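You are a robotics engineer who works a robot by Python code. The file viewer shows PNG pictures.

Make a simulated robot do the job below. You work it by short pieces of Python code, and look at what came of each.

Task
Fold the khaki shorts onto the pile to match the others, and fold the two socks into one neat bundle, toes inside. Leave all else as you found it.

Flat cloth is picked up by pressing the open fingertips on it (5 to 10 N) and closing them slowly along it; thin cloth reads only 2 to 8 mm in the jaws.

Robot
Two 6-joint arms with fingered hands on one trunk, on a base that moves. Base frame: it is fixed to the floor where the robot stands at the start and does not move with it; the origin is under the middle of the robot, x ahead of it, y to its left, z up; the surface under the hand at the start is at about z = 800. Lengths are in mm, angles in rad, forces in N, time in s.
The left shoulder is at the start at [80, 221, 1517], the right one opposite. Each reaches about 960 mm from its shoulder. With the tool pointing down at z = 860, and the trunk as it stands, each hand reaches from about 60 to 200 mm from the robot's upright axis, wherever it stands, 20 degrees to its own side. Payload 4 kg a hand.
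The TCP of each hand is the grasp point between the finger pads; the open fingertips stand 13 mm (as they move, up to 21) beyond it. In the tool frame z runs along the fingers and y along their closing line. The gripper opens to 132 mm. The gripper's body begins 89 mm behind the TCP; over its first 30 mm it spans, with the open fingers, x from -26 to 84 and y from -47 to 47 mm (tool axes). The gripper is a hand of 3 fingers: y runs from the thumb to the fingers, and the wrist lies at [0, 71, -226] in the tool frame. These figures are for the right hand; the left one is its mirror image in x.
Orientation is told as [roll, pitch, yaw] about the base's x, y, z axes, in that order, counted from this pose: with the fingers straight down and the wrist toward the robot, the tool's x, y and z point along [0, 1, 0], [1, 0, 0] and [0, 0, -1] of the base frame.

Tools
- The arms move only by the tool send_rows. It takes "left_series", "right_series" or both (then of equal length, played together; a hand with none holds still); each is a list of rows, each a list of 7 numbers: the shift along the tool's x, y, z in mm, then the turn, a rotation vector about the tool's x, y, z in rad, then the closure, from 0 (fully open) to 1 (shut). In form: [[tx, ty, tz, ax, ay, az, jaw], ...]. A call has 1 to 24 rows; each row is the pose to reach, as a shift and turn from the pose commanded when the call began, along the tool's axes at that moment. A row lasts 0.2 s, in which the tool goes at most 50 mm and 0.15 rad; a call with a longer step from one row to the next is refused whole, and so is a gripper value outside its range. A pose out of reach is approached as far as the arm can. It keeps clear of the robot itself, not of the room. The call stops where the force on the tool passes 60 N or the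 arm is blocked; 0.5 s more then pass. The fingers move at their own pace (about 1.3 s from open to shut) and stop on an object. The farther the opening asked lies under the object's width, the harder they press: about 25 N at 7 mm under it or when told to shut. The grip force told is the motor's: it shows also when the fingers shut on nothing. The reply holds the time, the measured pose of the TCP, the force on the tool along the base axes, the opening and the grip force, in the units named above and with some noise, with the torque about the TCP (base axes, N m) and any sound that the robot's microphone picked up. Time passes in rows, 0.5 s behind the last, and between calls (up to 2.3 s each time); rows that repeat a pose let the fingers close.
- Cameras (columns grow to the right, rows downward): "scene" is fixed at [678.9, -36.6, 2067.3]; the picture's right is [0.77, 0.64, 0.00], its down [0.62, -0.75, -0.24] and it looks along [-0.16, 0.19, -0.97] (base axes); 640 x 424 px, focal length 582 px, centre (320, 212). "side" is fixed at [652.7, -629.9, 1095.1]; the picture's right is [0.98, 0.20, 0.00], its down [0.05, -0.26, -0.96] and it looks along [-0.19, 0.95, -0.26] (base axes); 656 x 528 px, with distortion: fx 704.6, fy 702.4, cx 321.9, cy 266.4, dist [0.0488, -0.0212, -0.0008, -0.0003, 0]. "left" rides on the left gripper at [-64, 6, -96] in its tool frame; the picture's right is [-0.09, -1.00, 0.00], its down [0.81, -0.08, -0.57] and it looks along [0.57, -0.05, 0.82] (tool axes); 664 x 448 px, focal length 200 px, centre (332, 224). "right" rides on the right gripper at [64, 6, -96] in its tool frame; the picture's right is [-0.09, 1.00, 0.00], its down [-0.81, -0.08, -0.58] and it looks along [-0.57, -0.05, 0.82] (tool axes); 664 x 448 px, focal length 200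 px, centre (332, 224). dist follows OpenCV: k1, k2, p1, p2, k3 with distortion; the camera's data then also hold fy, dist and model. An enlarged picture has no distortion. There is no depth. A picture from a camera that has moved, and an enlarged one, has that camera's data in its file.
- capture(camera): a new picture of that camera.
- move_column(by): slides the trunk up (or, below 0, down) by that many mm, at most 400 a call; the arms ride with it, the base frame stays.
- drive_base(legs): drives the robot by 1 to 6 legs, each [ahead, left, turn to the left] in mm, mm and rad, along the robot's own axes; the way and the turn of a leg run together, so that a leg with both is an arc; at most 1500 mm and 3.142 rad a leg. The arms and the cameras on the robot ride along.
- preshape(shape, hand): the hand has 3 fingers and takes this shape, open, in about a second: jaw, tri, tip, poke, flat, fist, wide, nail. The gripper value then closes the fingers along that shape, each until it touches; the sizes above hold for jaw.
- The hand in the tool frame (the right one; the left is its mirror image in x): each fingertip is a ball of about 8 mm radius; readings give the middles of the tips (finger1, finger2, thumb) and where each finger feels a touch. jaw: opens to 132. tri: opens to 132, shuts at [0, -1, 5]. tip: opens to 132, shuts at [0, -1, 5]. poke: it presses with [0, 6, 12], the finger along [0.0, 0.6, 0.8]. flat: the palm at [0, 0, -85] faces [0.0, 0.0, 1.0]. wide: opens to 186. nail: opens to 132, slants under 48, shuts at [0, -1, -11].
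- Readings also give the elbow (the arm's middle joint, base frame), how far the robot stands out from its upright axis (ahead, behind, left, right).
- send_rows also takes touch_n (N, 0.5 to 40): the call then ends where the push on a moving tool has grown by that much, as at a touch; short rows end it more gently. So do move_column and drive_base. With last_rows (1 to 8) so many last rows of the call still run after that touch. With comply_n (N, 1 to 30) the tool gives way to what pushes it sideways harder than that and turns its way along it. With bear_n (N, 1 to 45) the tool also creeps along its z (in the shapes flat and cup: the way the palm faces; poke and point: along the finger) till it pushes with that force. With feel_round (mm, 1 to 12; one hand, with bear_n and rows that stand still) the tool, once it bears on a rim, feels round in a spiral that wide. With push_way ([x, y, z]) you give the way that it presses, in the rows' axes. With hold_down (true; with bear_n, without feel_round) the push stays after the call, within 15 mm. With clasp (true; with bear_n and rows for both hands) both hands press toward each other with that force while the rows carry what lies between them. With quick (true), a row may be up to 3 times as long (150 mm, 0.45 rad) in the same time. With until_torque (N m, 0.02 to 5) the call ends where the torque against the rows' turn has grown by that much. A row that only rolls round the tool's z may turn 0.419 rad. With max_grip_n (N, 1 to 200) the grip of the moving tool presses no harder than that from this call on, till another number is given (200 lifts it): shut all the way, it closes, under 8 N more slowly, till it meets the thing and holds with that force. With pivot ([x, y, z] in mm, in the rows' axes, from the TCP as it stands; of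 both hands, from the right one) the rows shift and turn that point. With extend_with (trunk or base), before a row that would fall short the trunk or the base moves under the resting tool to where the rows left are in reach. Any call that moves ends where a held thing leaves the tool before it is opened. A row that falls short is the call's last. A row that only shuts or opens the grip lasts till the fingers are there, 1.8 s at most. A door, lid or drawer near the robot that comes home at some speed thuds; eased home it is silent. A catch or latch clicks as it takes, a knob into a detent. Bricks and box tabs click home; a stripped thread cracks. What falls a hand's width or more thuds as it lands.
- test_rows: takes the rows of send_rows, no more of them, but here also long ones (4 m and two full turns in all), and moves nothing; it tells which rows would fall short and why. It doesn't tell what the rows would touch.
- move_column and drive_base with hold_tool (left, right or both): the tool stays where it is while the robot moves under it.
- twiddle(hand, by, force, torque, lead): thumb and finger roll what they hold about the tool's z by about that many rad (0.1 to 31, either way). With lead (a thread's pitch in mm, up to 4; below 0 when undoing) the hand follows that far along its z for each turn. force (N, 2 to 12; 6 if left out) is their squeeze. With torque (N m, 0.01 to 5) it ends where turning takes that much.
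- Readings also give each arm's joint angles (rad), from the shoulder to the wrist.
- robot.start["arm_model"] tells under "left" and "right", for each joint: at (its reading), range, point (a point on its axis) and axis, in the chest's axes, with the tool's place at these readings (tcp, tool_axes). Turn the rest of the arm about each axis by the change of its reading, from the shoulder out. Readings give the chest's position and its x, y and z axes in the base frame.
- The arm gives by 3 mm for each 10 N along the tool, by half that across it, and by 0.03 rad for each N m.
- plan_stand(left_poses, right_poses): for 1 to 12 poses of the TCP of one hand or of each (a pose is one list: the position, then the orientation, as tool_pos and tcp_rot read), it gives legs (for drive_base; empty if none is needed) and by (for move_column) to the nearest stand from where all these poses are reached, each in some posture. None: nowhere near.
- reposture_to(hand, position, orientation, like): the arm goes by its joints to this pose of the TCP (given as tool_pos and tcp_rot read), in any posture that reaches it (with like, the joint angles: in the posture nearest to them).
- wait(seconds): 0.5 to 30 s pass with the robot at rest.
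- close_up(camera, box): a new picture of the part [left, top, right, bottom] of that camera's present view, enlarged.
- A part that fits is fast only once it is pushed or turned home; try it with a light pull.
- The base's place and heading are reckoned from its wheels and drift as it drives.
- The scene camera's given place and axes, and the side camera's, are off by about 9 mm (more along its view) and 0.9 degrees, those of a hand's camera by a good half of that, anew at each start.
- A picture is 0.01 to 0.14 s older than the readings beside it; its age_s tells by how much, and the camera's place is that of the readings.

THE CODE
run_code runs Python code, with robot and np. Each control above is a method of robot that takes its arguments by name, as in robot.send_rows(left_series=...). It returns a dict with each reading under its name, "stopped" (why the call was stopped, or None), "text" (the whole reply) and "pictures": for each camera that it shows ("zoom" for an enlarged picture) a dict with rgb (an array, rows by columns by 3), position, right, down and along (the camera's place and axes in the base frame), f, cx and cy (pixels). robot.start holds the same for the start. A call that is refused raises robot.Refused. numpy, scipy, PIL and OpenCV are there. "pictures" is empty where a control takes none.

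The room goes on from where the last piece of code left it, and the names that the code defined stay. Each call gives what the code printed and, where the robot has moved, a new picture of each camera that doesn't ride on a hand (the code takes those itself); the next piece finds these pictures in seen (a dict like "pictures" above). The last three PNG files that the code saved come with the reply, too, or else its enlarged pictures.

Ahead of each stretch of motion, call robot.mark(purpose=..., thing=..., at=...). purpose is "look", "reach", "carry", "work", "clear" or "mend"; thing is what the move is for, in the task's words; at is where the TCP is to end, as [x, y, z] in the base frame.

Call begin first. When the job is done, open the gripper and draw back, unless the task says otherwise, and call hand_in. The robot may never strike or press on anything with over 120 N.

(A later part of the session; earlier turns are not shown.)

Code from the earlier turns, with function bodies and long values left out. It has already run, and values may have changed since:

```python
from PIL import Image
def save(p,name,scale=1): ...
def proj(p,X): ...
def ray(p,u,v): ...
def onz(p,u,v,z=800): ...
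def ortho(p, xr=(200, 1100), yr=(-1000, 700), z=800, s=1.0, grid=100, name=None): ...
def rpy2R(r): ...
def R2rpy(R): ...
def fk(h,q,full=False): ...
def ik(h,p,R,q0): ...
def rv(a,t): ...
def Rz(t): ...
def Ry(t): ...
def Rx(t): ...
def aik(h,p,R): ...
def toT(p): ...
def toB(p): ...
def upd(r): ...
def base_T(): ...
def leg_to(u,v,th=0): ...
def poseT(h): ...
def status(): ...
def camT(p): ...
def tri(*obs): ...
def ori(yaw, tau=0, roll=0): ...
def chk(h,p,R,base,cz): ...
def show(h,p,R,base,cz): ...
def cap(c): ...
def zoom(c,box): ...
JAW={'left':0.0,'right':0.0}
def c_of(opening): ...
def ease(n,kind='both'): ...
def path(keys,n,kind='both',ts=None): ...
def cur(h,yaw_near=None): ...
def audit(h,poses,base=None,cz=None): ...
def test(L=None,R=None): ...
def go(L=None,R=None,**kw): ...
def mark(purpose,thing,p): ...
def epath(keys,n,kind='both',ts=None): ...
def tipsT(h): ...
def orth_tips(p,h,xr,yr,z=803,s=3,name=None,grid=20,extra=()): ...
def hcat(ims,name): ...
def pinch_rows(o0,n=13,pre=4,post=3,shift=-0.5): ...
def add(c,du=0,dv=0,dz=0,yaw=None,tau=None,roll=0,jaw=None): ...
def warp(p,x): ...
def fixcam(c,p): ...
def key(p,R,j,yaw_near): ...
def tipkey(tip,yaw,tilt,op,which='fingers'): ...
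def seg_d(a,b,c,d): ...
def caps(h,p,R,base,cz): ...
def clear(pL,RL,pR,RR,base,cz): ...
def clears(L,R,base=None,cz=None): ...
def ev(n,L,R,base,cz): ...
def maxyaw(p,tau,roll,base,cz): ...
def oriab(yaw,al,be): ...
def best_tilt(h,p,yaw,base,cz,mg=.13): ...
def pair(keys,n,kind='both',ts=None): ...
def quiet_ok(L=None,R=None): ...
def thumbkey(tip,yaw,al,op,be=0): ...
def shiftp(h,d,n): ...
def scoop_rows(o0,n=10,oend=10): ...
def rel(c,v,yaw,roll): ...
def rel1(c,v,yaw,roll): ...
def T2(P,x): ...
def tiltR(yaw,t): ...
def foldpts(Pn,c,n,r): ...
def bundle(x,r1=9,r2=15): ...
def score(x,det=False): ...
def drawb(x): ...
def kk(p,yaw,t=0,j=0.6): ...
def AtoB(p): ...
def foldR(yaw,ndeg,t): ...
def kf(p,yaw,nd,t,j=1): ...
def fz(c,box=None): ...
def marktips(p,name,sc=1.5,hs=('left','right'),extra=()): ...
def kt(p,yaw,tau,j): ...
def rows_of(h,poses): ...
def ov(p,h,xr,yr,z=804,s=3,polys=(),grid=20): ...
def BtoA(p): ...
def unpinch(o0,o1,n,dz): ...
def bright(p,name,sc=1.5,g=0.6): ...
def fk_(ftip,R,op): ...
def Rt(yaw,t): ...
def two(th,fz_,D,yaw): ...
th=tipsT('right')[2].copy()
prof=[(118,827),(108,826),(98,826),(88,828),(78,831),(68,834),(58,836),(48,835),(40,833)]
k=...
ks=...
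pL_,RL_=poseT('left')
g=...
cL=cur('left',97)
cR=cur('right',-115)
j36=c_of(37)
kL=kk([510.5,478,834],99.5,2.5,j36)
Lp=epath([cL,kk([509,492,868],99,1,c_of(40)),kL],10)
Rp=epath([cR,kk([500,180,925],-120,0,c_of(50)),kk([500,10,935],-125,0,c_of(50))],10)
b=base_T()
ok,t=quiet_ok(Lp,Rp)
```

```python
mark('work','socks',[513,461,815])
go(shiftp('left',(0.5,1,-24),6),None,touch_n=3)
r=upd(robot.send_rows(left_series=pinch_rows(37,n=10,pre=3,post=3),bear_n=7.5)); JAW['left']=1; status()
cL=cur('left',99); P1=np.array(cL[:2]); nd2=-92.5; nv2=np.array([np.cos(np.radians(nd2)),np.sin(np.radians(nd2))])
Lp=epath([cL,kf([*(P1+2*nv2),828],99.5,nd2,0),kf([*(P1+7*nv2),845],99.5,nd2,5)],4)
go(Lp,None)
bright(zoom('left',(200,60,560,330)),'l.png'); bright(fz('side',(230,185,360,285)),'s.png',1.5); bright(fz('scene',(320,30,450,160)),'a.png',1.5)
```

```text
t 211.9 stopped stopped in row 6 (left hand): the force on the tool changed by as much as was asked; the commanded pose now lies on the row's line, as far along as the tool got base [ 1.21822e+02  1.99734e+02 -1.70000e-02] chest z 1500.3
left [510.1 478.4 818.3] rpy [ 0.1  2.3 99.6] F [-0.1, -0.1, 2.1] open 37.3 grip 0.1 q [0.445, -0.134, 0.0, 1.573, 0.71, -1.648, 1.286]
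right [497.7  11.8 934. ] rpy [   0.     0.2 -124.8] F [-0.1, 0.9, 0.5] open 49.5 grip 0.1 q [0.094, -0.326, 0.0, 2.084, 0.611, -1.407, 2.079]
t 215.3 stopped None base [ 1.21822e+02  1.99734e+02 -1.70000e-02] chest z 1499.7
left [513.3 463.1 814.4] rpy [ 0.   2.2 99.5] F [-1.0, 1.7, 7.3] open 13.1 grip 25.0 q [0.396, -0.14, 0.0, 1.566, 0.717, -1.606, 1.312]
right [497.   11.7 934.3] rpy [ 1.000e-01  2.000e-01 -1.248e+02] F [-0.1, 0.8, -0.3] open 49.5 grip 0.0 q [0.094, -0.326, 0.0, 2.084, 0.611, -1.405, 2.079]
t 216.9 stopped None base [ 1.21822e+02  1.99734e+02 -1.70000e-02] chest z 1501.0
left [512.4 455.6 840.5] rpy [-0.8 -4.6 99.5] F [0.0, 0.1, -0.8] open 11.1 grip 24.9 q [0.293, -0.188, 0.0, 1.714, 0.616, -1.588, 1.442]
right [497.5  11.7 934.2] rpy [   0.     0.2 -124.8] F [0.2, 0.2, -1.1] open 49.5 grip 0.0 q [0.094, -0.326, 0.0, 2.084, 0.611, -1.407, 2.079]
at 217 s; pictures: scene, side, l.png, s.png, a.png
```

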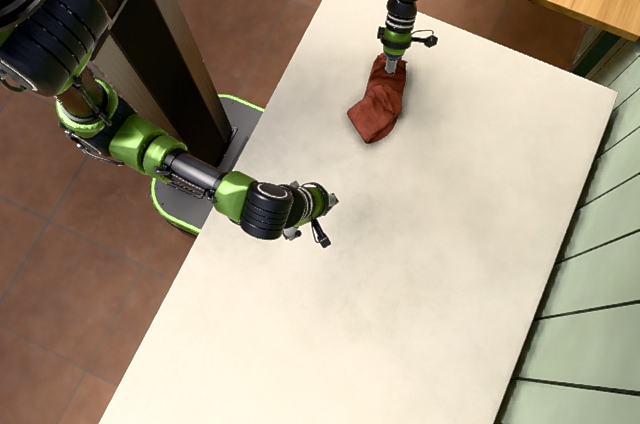

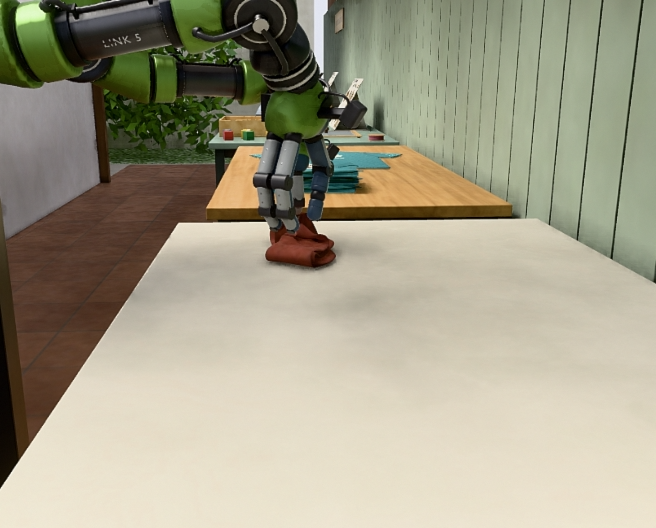

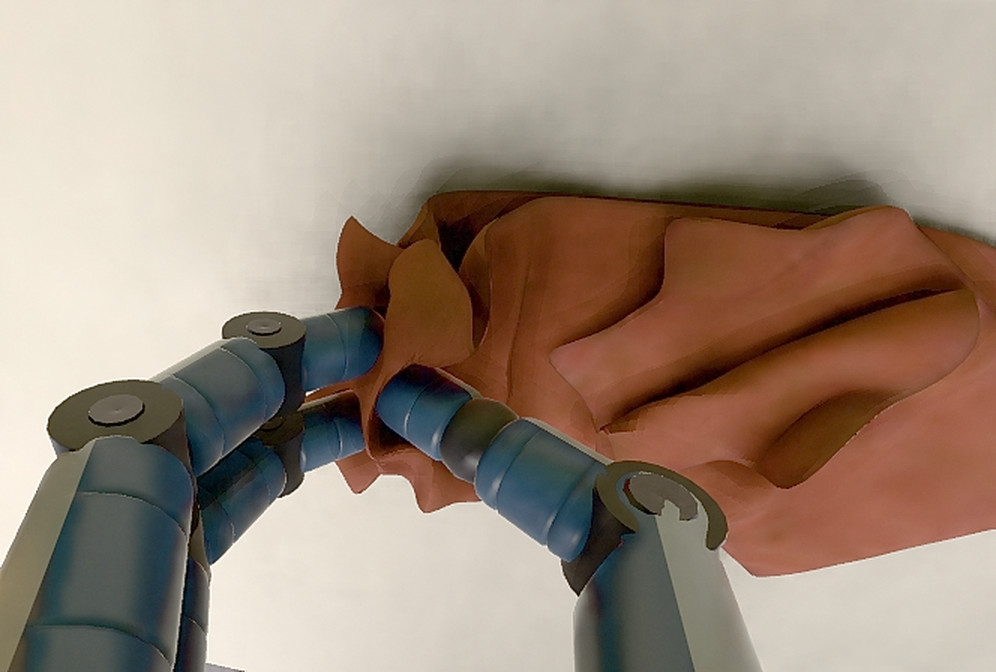

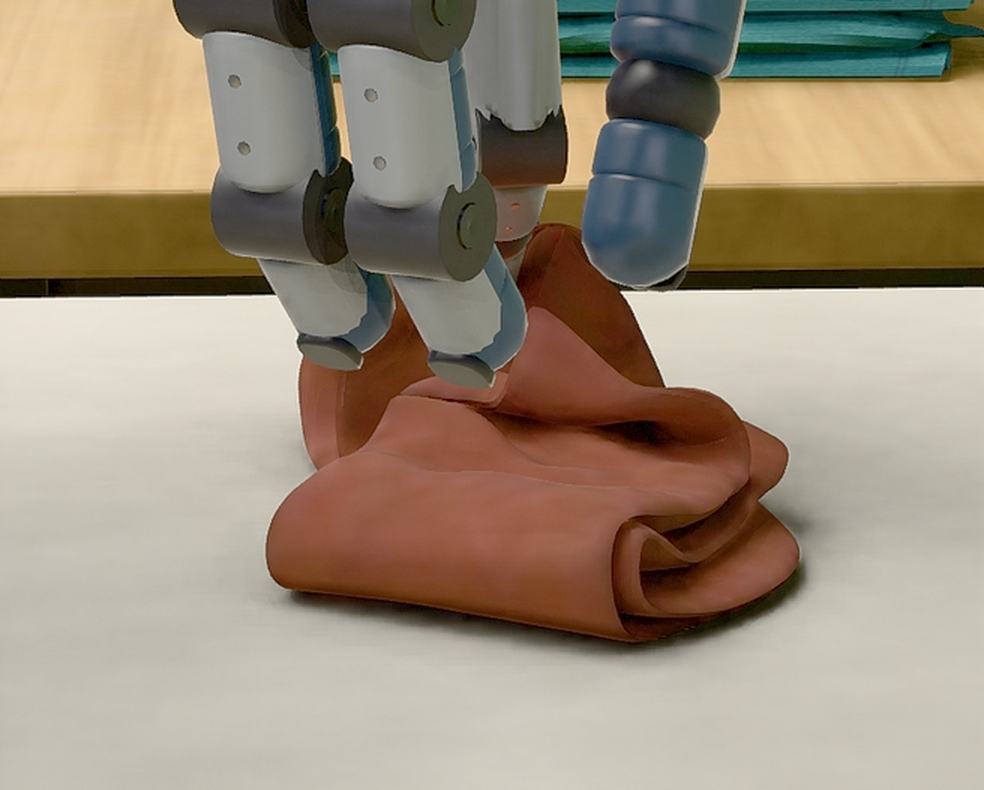

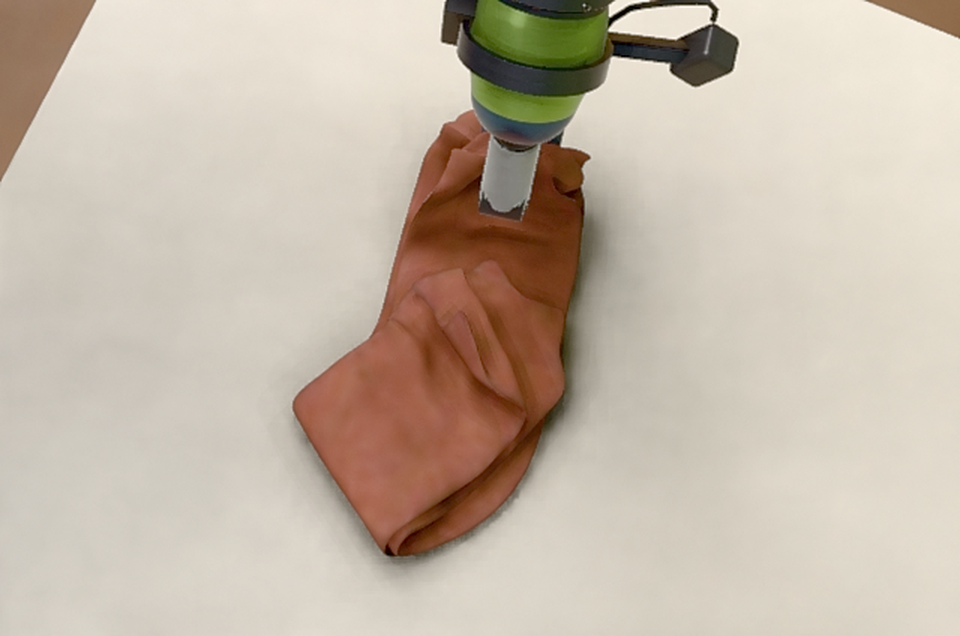

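```python
cL=cur('left',99)
Lp=epath([cL,kf([516,436,866],99,nd2,13),kf([520,402,885],97,nd2,24),kf([520,358,880],94,nd2,36)],9)
audit('left',Lp); ok,t=quiet_ok(Lp,None); print(t[:100])
if ok:
    mark('work','socks',Lp[-1][0]); go(Lp,None)
    bright(zoom('left',(180,60,520,330)),'l.png'); bright(fz('side',(230,185,360,285)),'s.png',1.5)
    pa=fz('scene',(300,30,460,170)); g(ov(pa,None,(420,620),(210,470),z=822,s=3.6,grid=50)).save('a.png')
```

```text
left margins [0.43, 0.44, 0.47, 0.48, 0.48, 0.49, 0.49, 0.48, 0.48] maxD 523 step 16.4 0.077
every row is in reach
left fingertips at the last pose, as now bent (base frame): [[416.0, 494.0, 88
t 220.0 stopped None base [ 1.21822e+02  1.99734e+02 -1.70000e-02] chest z 1501.0
left [521.8 358.9 878.9] rpy [ -5.  -35.9  95.9] F [0.0, 0.0, -1.2] open 9.4 grip 25.2 q [-0.419, -0.129, 0.0, 1.754, 0.03, -1.527, 2.049]
right [497.5  11.4 934.1] rpy [   0.     0.2 -124.8] F [-0.2, -0.5, -0.2] open 49.5 grip 0.0 q [0.094, -0.326, 0.0, 2.084, 0.611, -1.407, 2.079]
at 220 s; pictures: scene, side, l.png, s.png, a.png
```

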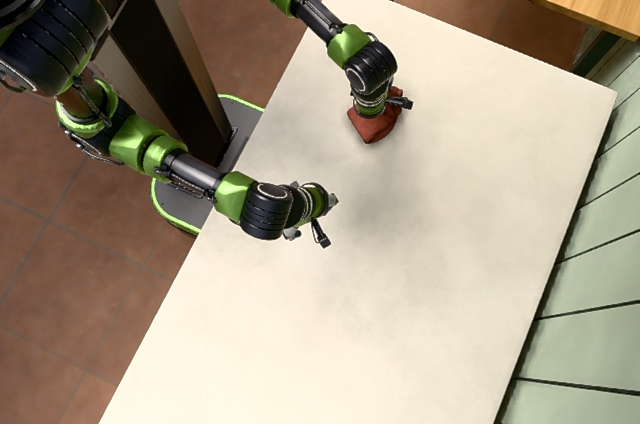

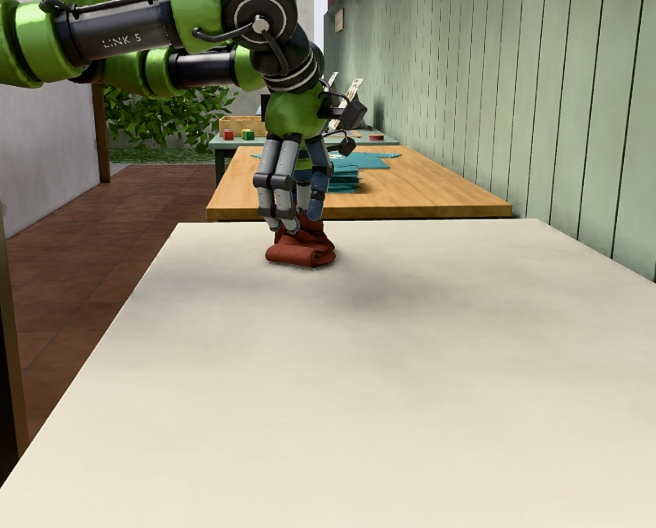

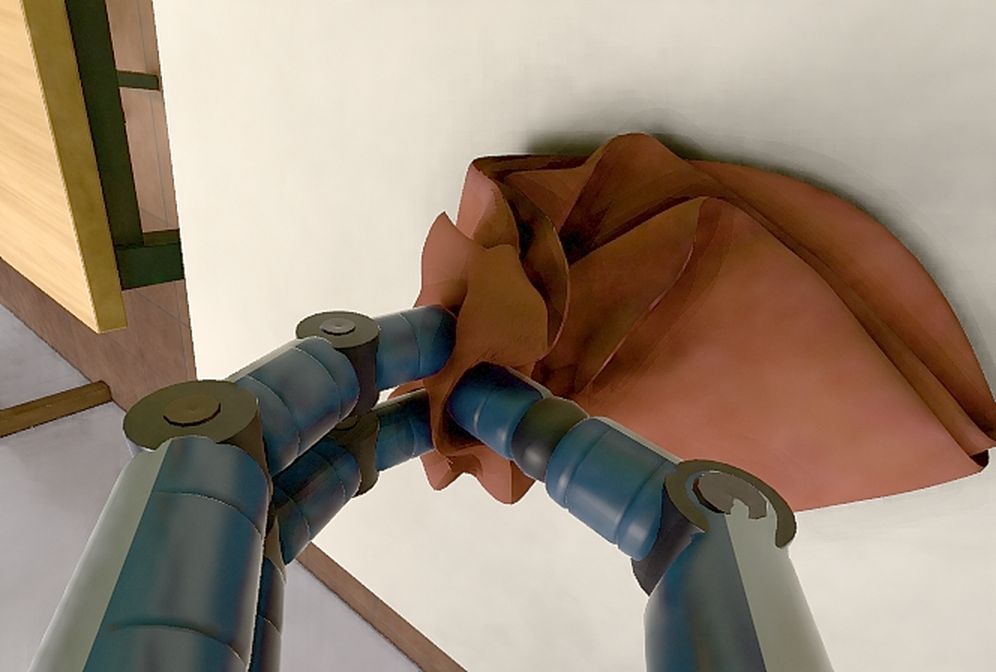

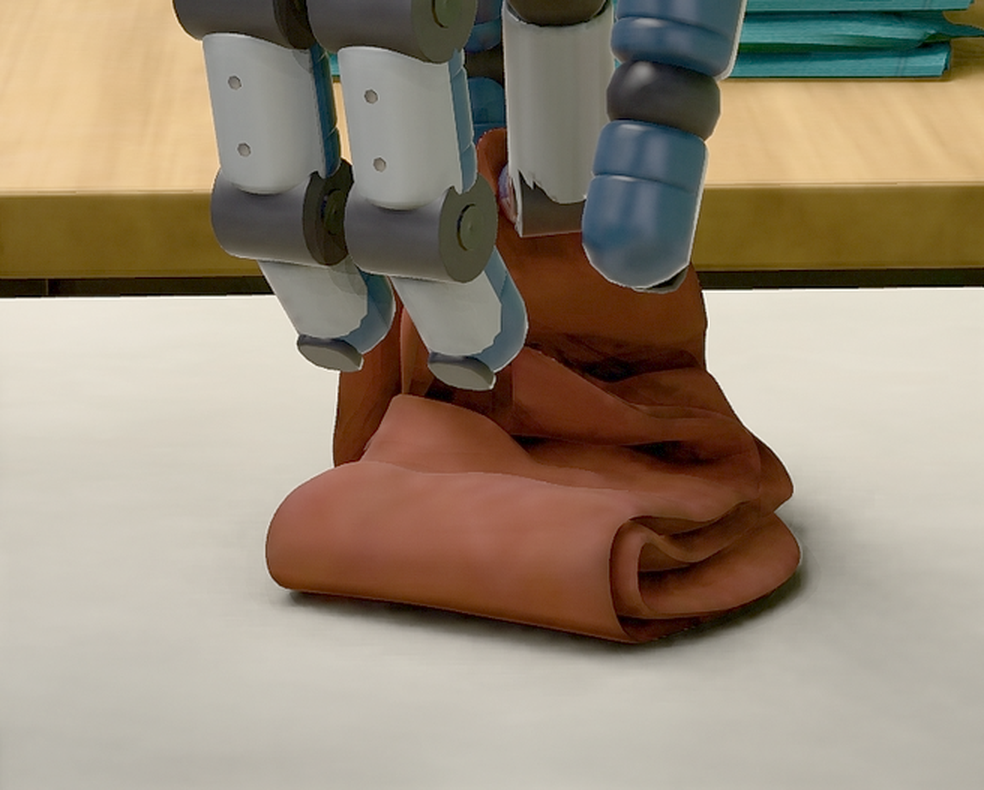

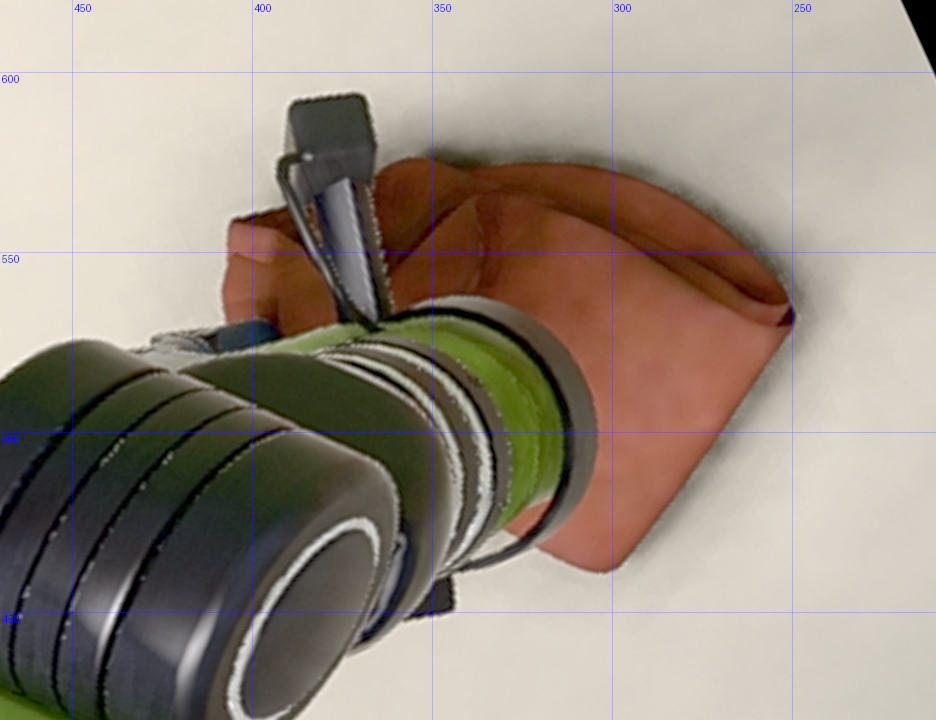

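```python
cL=cur('left',96)
Lp=epath([cL,kf([522,336,871],93,nd2,40),kf([522,318,857],91,nd2,42)],6)
audit('left',Lp); ok,t=quiet_ok(Lp,None); print(t[:100])
if ok:
    mark('work','socks',Lp[-1][0]); go(Lp,None)
    bright(zoom('left',(160,40,520,330)),'l.png'); bright(fz('side',(230,185,360,285)),'s.png',1.5)
    pa=fz('scene',(300,30,460,170)); g(ov(pa,None,(420,620),(210,470),z=822,s=3.6,grid=50)).save('a.png')
```

```text
left margins [0.48, 0.48, 0.48, 0.49, 0.49, 0.5] maxD 566 step 9.9 0.029
every row is in reach
left fingertips at the last pose, as now bent (base frame): [[428.0, 454.0, 86
t 221.6 stopped None base [ 1.21822e+02  1.99734e+02 -1.70000e-02] chest z 1501.3
left [521.7 316.6 859.1] rpy [ -3.2 -41.8  91.9] F [-0.2, 0.0, -0.9] open 9.3 grip 24.3 q [-0.572, -0.031, 0.0, 1.566, -0.051, -1.517, 2.155]
right [497.4  11.2 934. ] rpy [   0.     0.2 -124.8] F [0.0, 0.1, 0.1] open 49.5 grip 0.1 q [0.094, -0.326, 0.0, 2.086, 0.611, -1.405, 2.079]
at 222 s; pictures: scene, side, l.png, s.png, a.png
```

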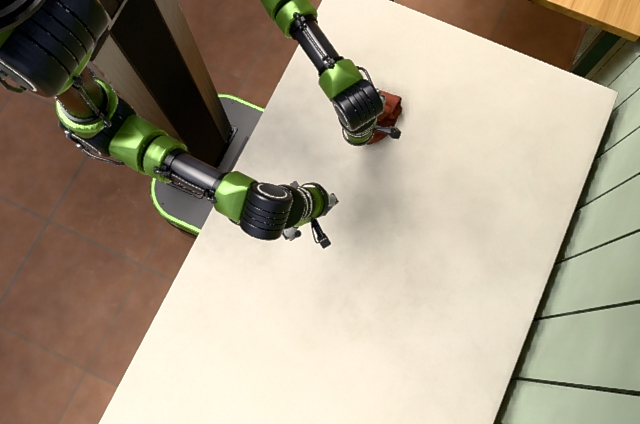

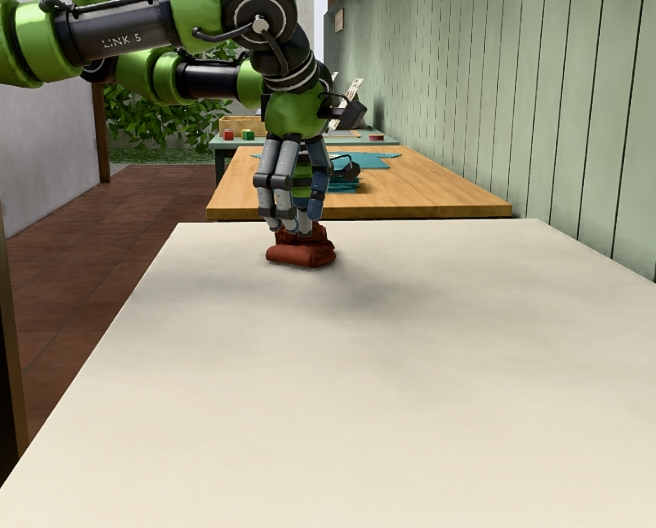

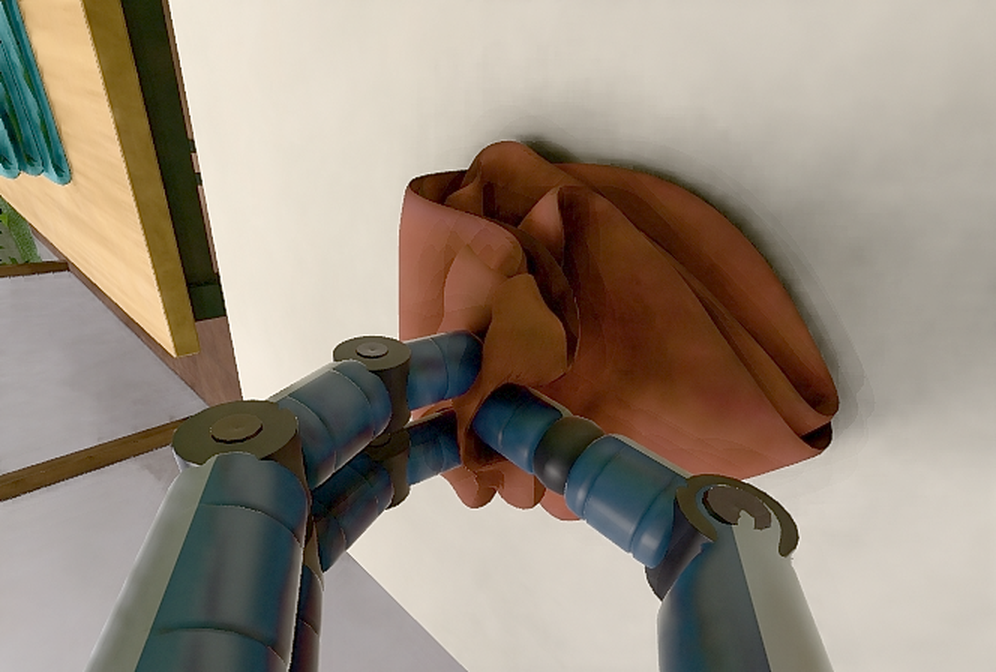

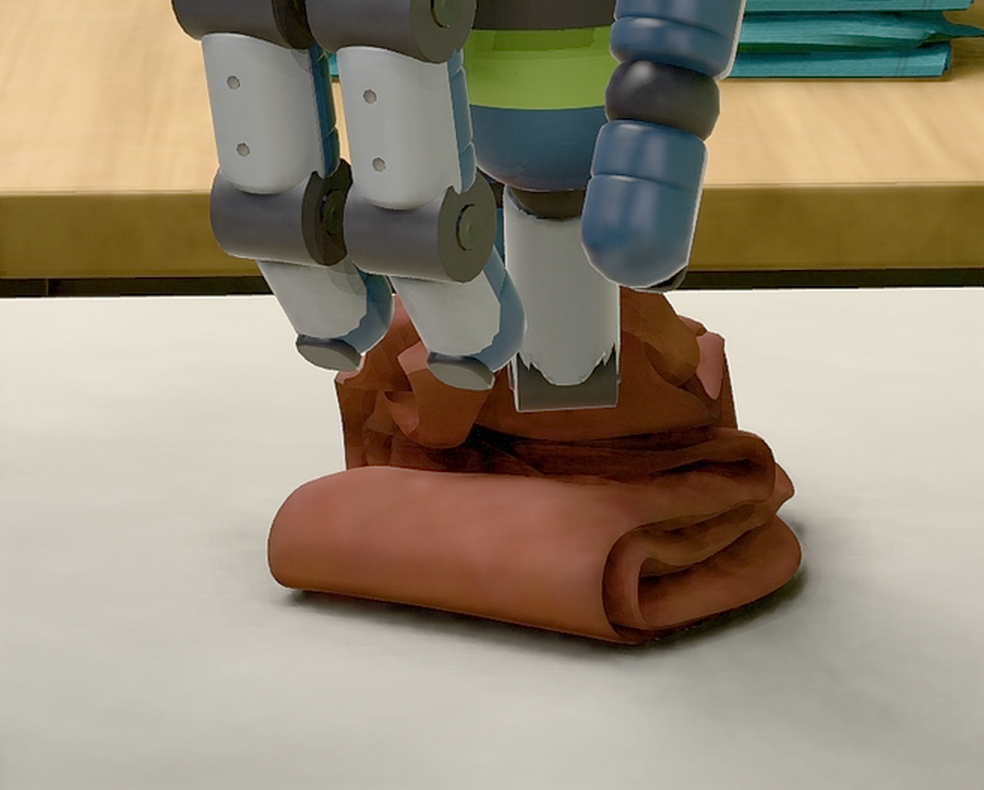

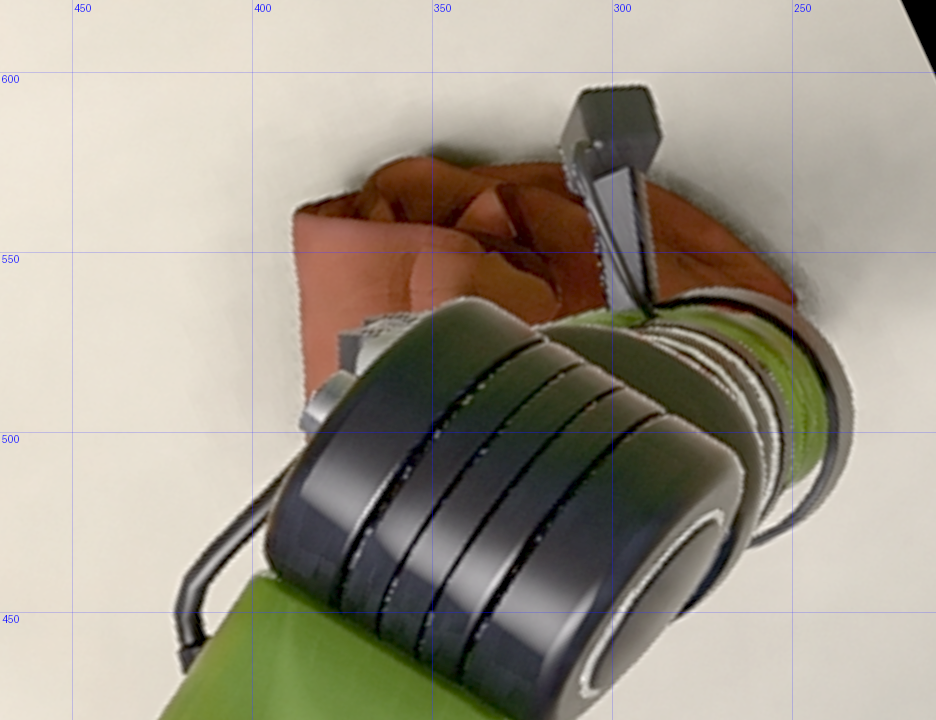

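```python
cL=cur('left',92)
kE=kf([529,310,849],93,nd2,42); RE=ori(*kE[3:6]); ft=np.array(kE[:3])+RE@np.array([0,8+4.5,5]); print('finger tip',ft)
def fkL(ft,t,op,yaw=93): R=tiltR(yaw,-t); return key(np.array(ft)-R@np.array([0,op/2+8,5]),R,c_of(op),yaw)
Lp=path([cL,kE],3,'lin')
ks=[kE,fkL(ft+[0,-1,1],34,22),fkL(ft+[0,-3,3],20,45),fkL(ft+[0,-5,5],13,68)]
Lp2=path(ks,7,'lin',ts=[0,2.5,5,7])
for p,R,j in Lp2:
    o=132*(1-j); print(np.round(p),round(j,2),'thumb',np.round(p+R@[0,-max(o,9)/2-9.5,4]),'fing',np.round(p+R@[0,max(o,9)/2+8,5]))
Lp+=Lp2; audit('left',Lp); pR_,RR_=poseT('right'); clears(Lp,[(pR_,RR_,0.6)]*len(Lp)); ok,t=quiet_ok(Lp,None); print(t[:100])
if ok:
    mark('work','socks',Lp[2][0]); go(Lp,None)
    bright(zoom('left',(130,40,490,330)),'l.png'); bright(fz('side',(230,185,360,285)),'s.png',1.5)
    pa=fz('scene',(300,30,460,170)); g(ov(pa,None,(420,620),(210,470),z=830,s=3.6,grid=50)).save('a.png')
```

```text
finger tip [528.35233232 322.63247139 853.60990164]
[529. 308. 848.] 0.93 thumb [530. 300. 836.] fing [528. 321. 852.]
[529. 305. 848.] 0.87 thumb [530. 292. 834.] fing [528. 321. 854.]
[529. 301. 848.] 0.8 thumb [530. 284. 833.] fing [528. 322. 855.]
[530. 295. 849.] 0.73 thumb [531. 273. 834.] fing [528. 321. 856.]
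[530. 289. 851.] 0.66 thumb [531. 261. 836.] fing [528. 320. 857.]
[530. 283. 852.] 0.58 thumb [532. 248. 838.] fing [528. 319. 857.]
[531. 276. 854.] 0.48 thumb [533. 234. 840.] fing [528. 318. 859.]
left margins [0.51, 0.53, 0.54, 0.53, 0.53, 0.54, 0.57, 0.59, 0.6, 0.61] maxD 577 step 7.4 0.106
clear [82, 79, 77, 86, 97, 111, 127, 132, 134, 133]
every row is in reach
left fingertips at the last pose, as now bent (base frame): [[446.0, 418.0, 85
t 224.3 stopped None base [ 1.21822e+02  1.99734e+02 -1.70000e-02] chest z 1501.3
left [530.4 275.6 853. ] rpy [  0.  -12.9  93.1] F [0.2, -0.7, -0.6] open 67.8 grip 0.1 q [-0.361, -0.086, 0.0, 1.669, 0.435, -1.389, 1.96]
right [497.5  11.4 934.1] rpy [   0.     0.2 -124.8] F [-0.8, -0.1, -0.1] open 49.5 grip 0.0 q [0.094, -0.326, 0.0, 2.084, 0.611, -1.407, 2.079]
at 224 s; pictures: scene, side, l.png, s.png, a.png
```

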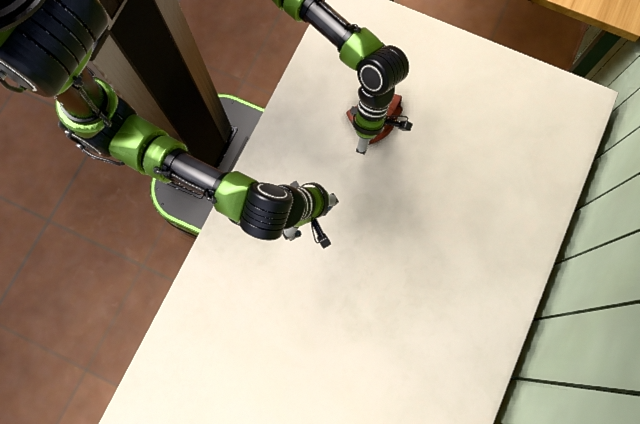

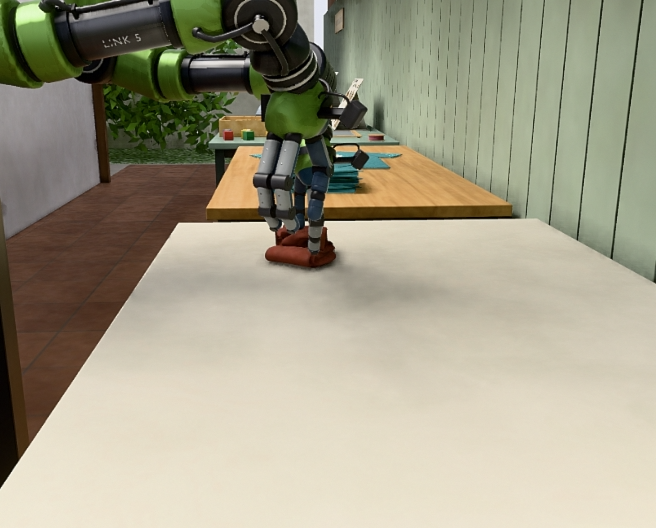

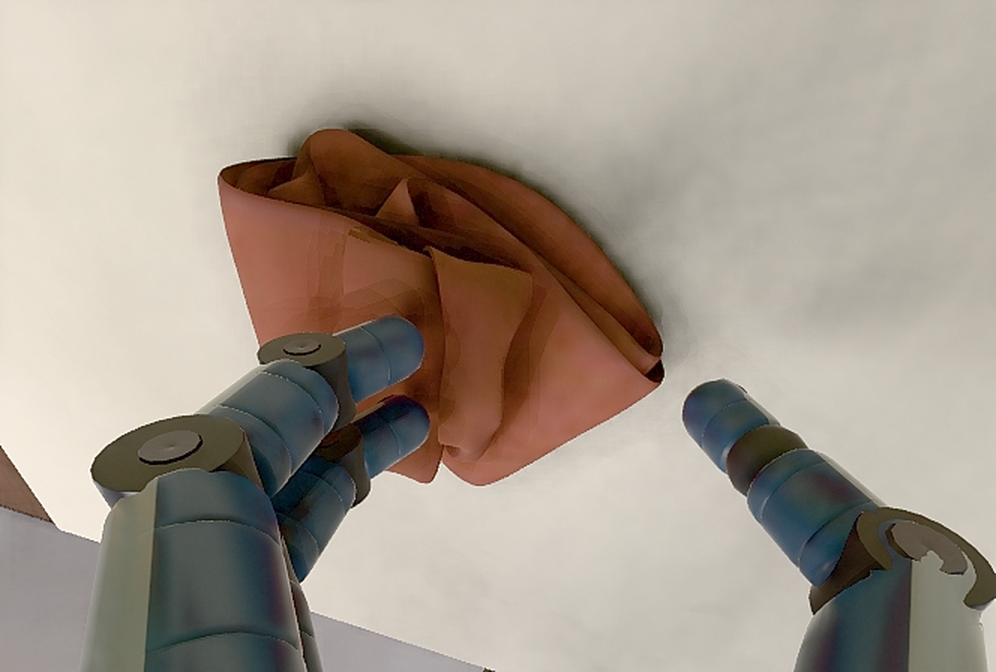

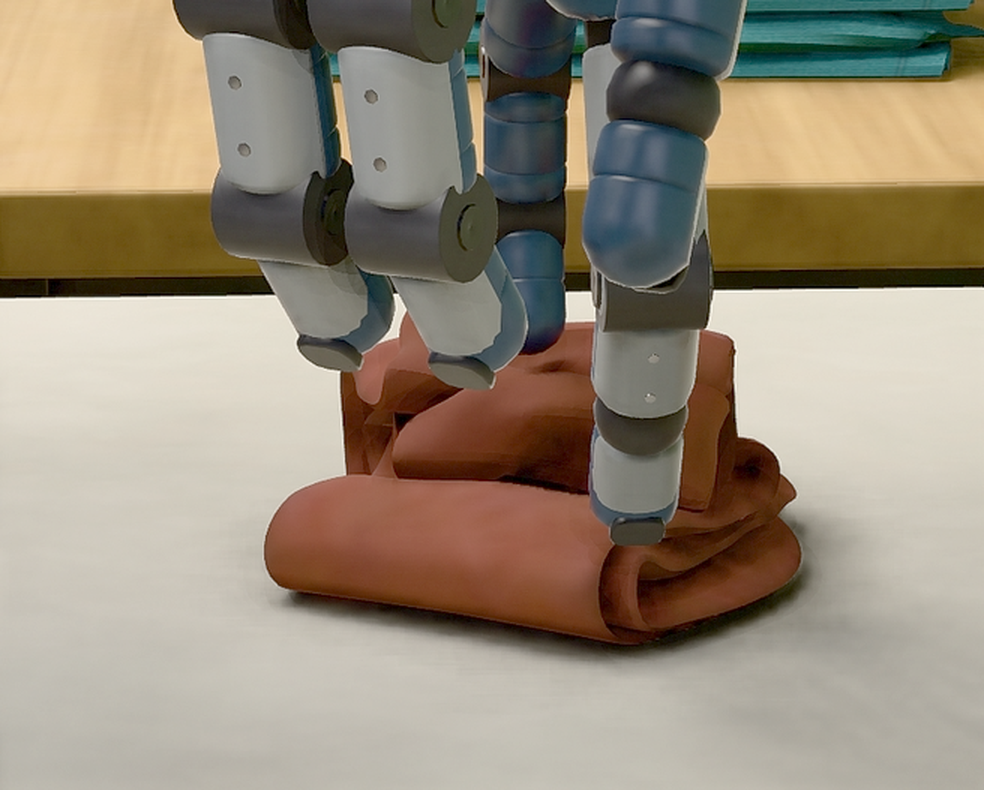

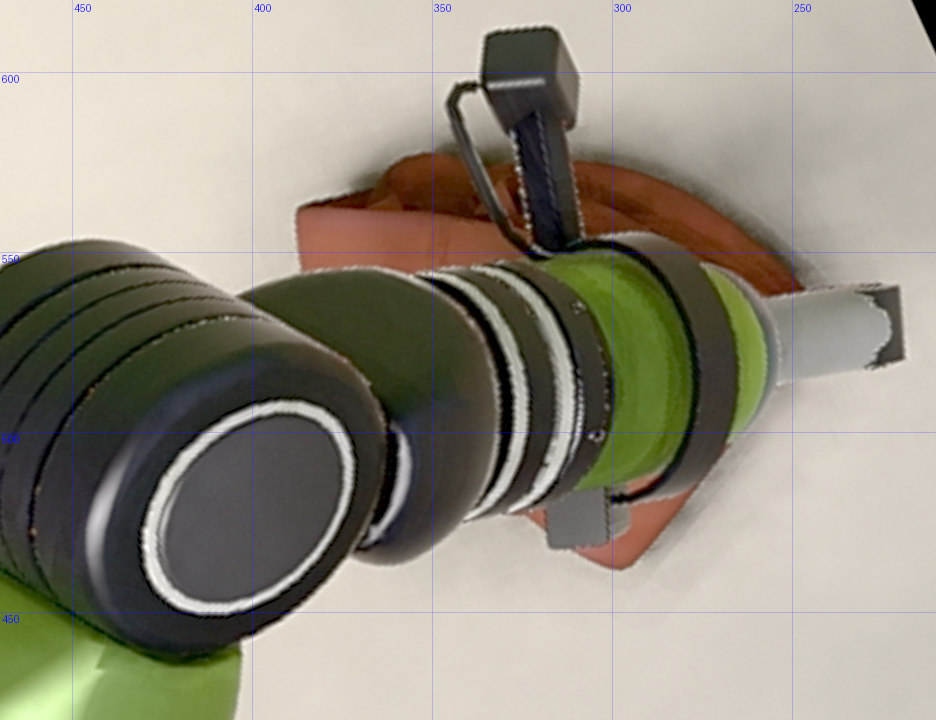

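```python
zl=zoom('left',(190,80,400,270)); bright(zl,'l.png',1.8)
g(ov(zl,'left',(440,600),(230,410),z=843,s=5)).save('a.png')
pr=cap('right'); uv,_=proj(pr,np.array([520,320,830.])); print(uv)
bright(zoom('right',(max(0,uv[0]-70),max(0,uv[1]-55),min(664,uv[0]+70),min(448,uv[1]+55))),'r.png',1.5)
```

```text
[166.75042257 279.1803952 ]
at 224 s; pictures: l.png, a.png, r.png
```

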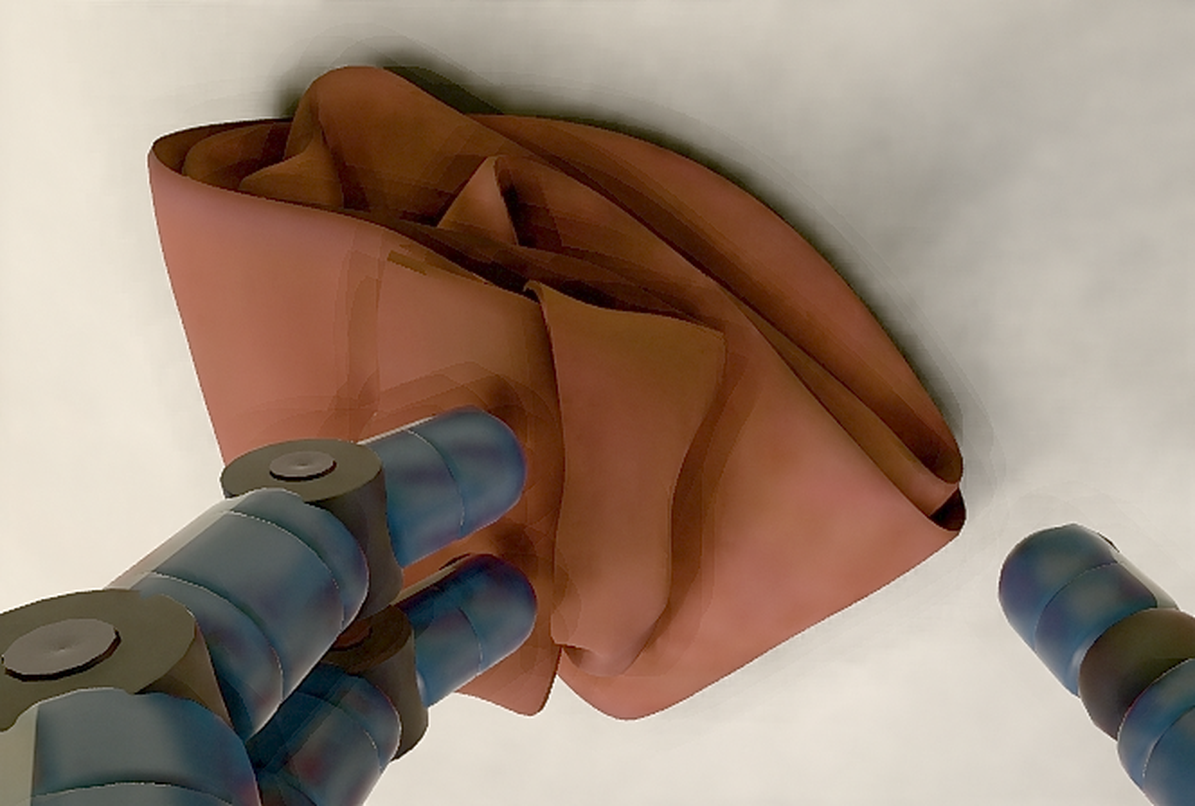

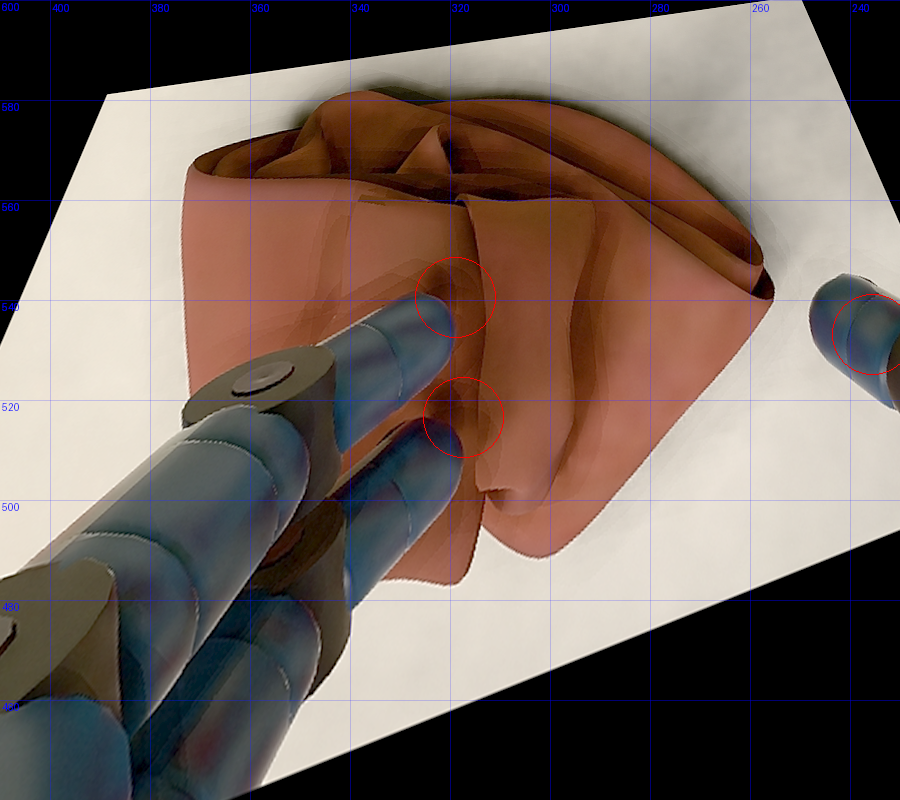

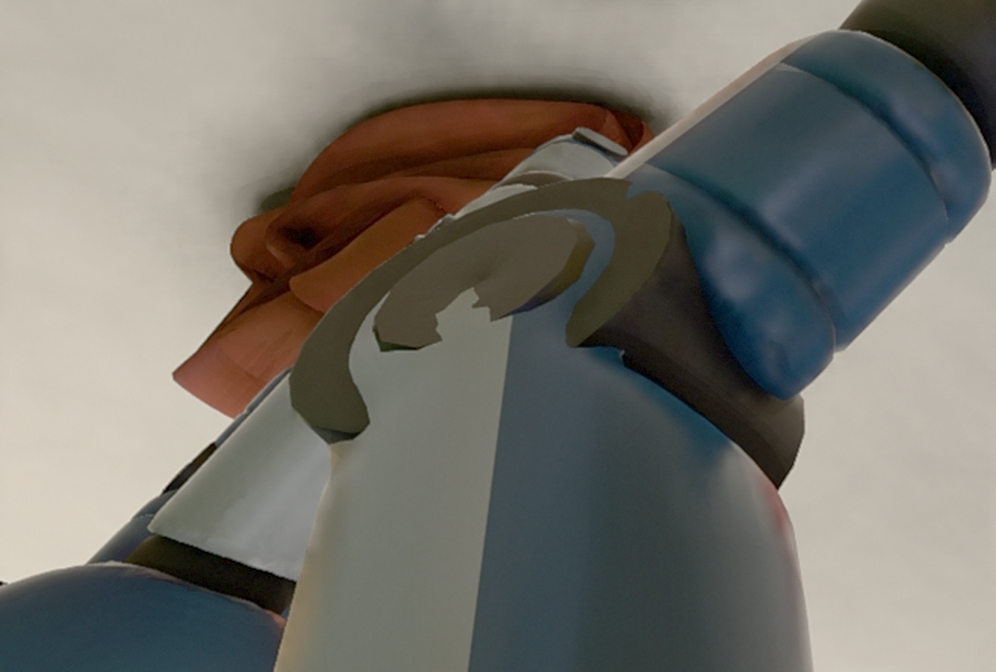

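```python
cL=cur('left',93); cR=cur('right',-125); jo=c_of(100)
Lp=epath([cL,kk([529,280,890],95,-12,c_of(75)),kk([515,350,945],105,-10,c_of(90)),kk([495,440,950],118,-10,jo)],10)
Rp=epath([cR,kk([490,-90,975],-130,0,jo)],10)
audit('left',Lp);audit('right',Rp); ok,t=quiet_ok(Lp,Rp); print(t[:100])
if ok:
    mark('clear','socks',Lp[-1][0]); go(Lp,Rp)
    bright(fz('side',(240,195,360,285)),'s.png',1.5)
    pa=fz('scene',(320,65,430,160)); g(ov(pa,None,(440,600),(220,410),z=830,s=5,grid=20)).save('a.png')
    pl=cap('left'); uv,_=proj(pl,np.array([520,320,825.])); print(uv)
    bright(zoom('left',(max(0,uv[0]-90),max(0,uv[1]-70),min(664,uv[0]+90),min(448,uv[1]+70))),'l.png',1.5)
```

```text
left margins [0.6, 0.55, 0.5, 0.45, 0.41, 0.39, 0.38, 0.37, 0.36, 0.35] maxD 534 step 27.7 0.068
right margins [0.49, 0.48, 0.46, 0.45, 0.44, 0.43, 0.41, 0.38, 0.35, 0.34] maxD 429 step 13.6 0.011
every row is in reach
left fingertips at the last pose, as now bent (base frame): [[340.0, 594.0, 95
t 227.6 stopped None base [ 1.21822e+02  1.99734e+02 -1.70000e-02] chest z 1501.3
left [494.2 441.4 950.6] rpy [ 1.000e-01 -1.020e+01  1.179e+02] F [-0.7, -0.1, -0.9] open 98.1 grip 0.1 q [0.176, -0.265, 0.0, 2.114, 0.492, -1.655, 1.984]
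right [489.9 -90.  974.8] rpy [   0.     0.4 -129.8] F [-0.5, 0.6, -0.3] open 103.0 grip 0.1 q [0.463, -0.264, 0.0, 2.155, 0.688, -1.677, 1.943]
[455.65318031 203.73118928]
at 228 s; pictures: scene, side, s.png, a.png, l.png
```

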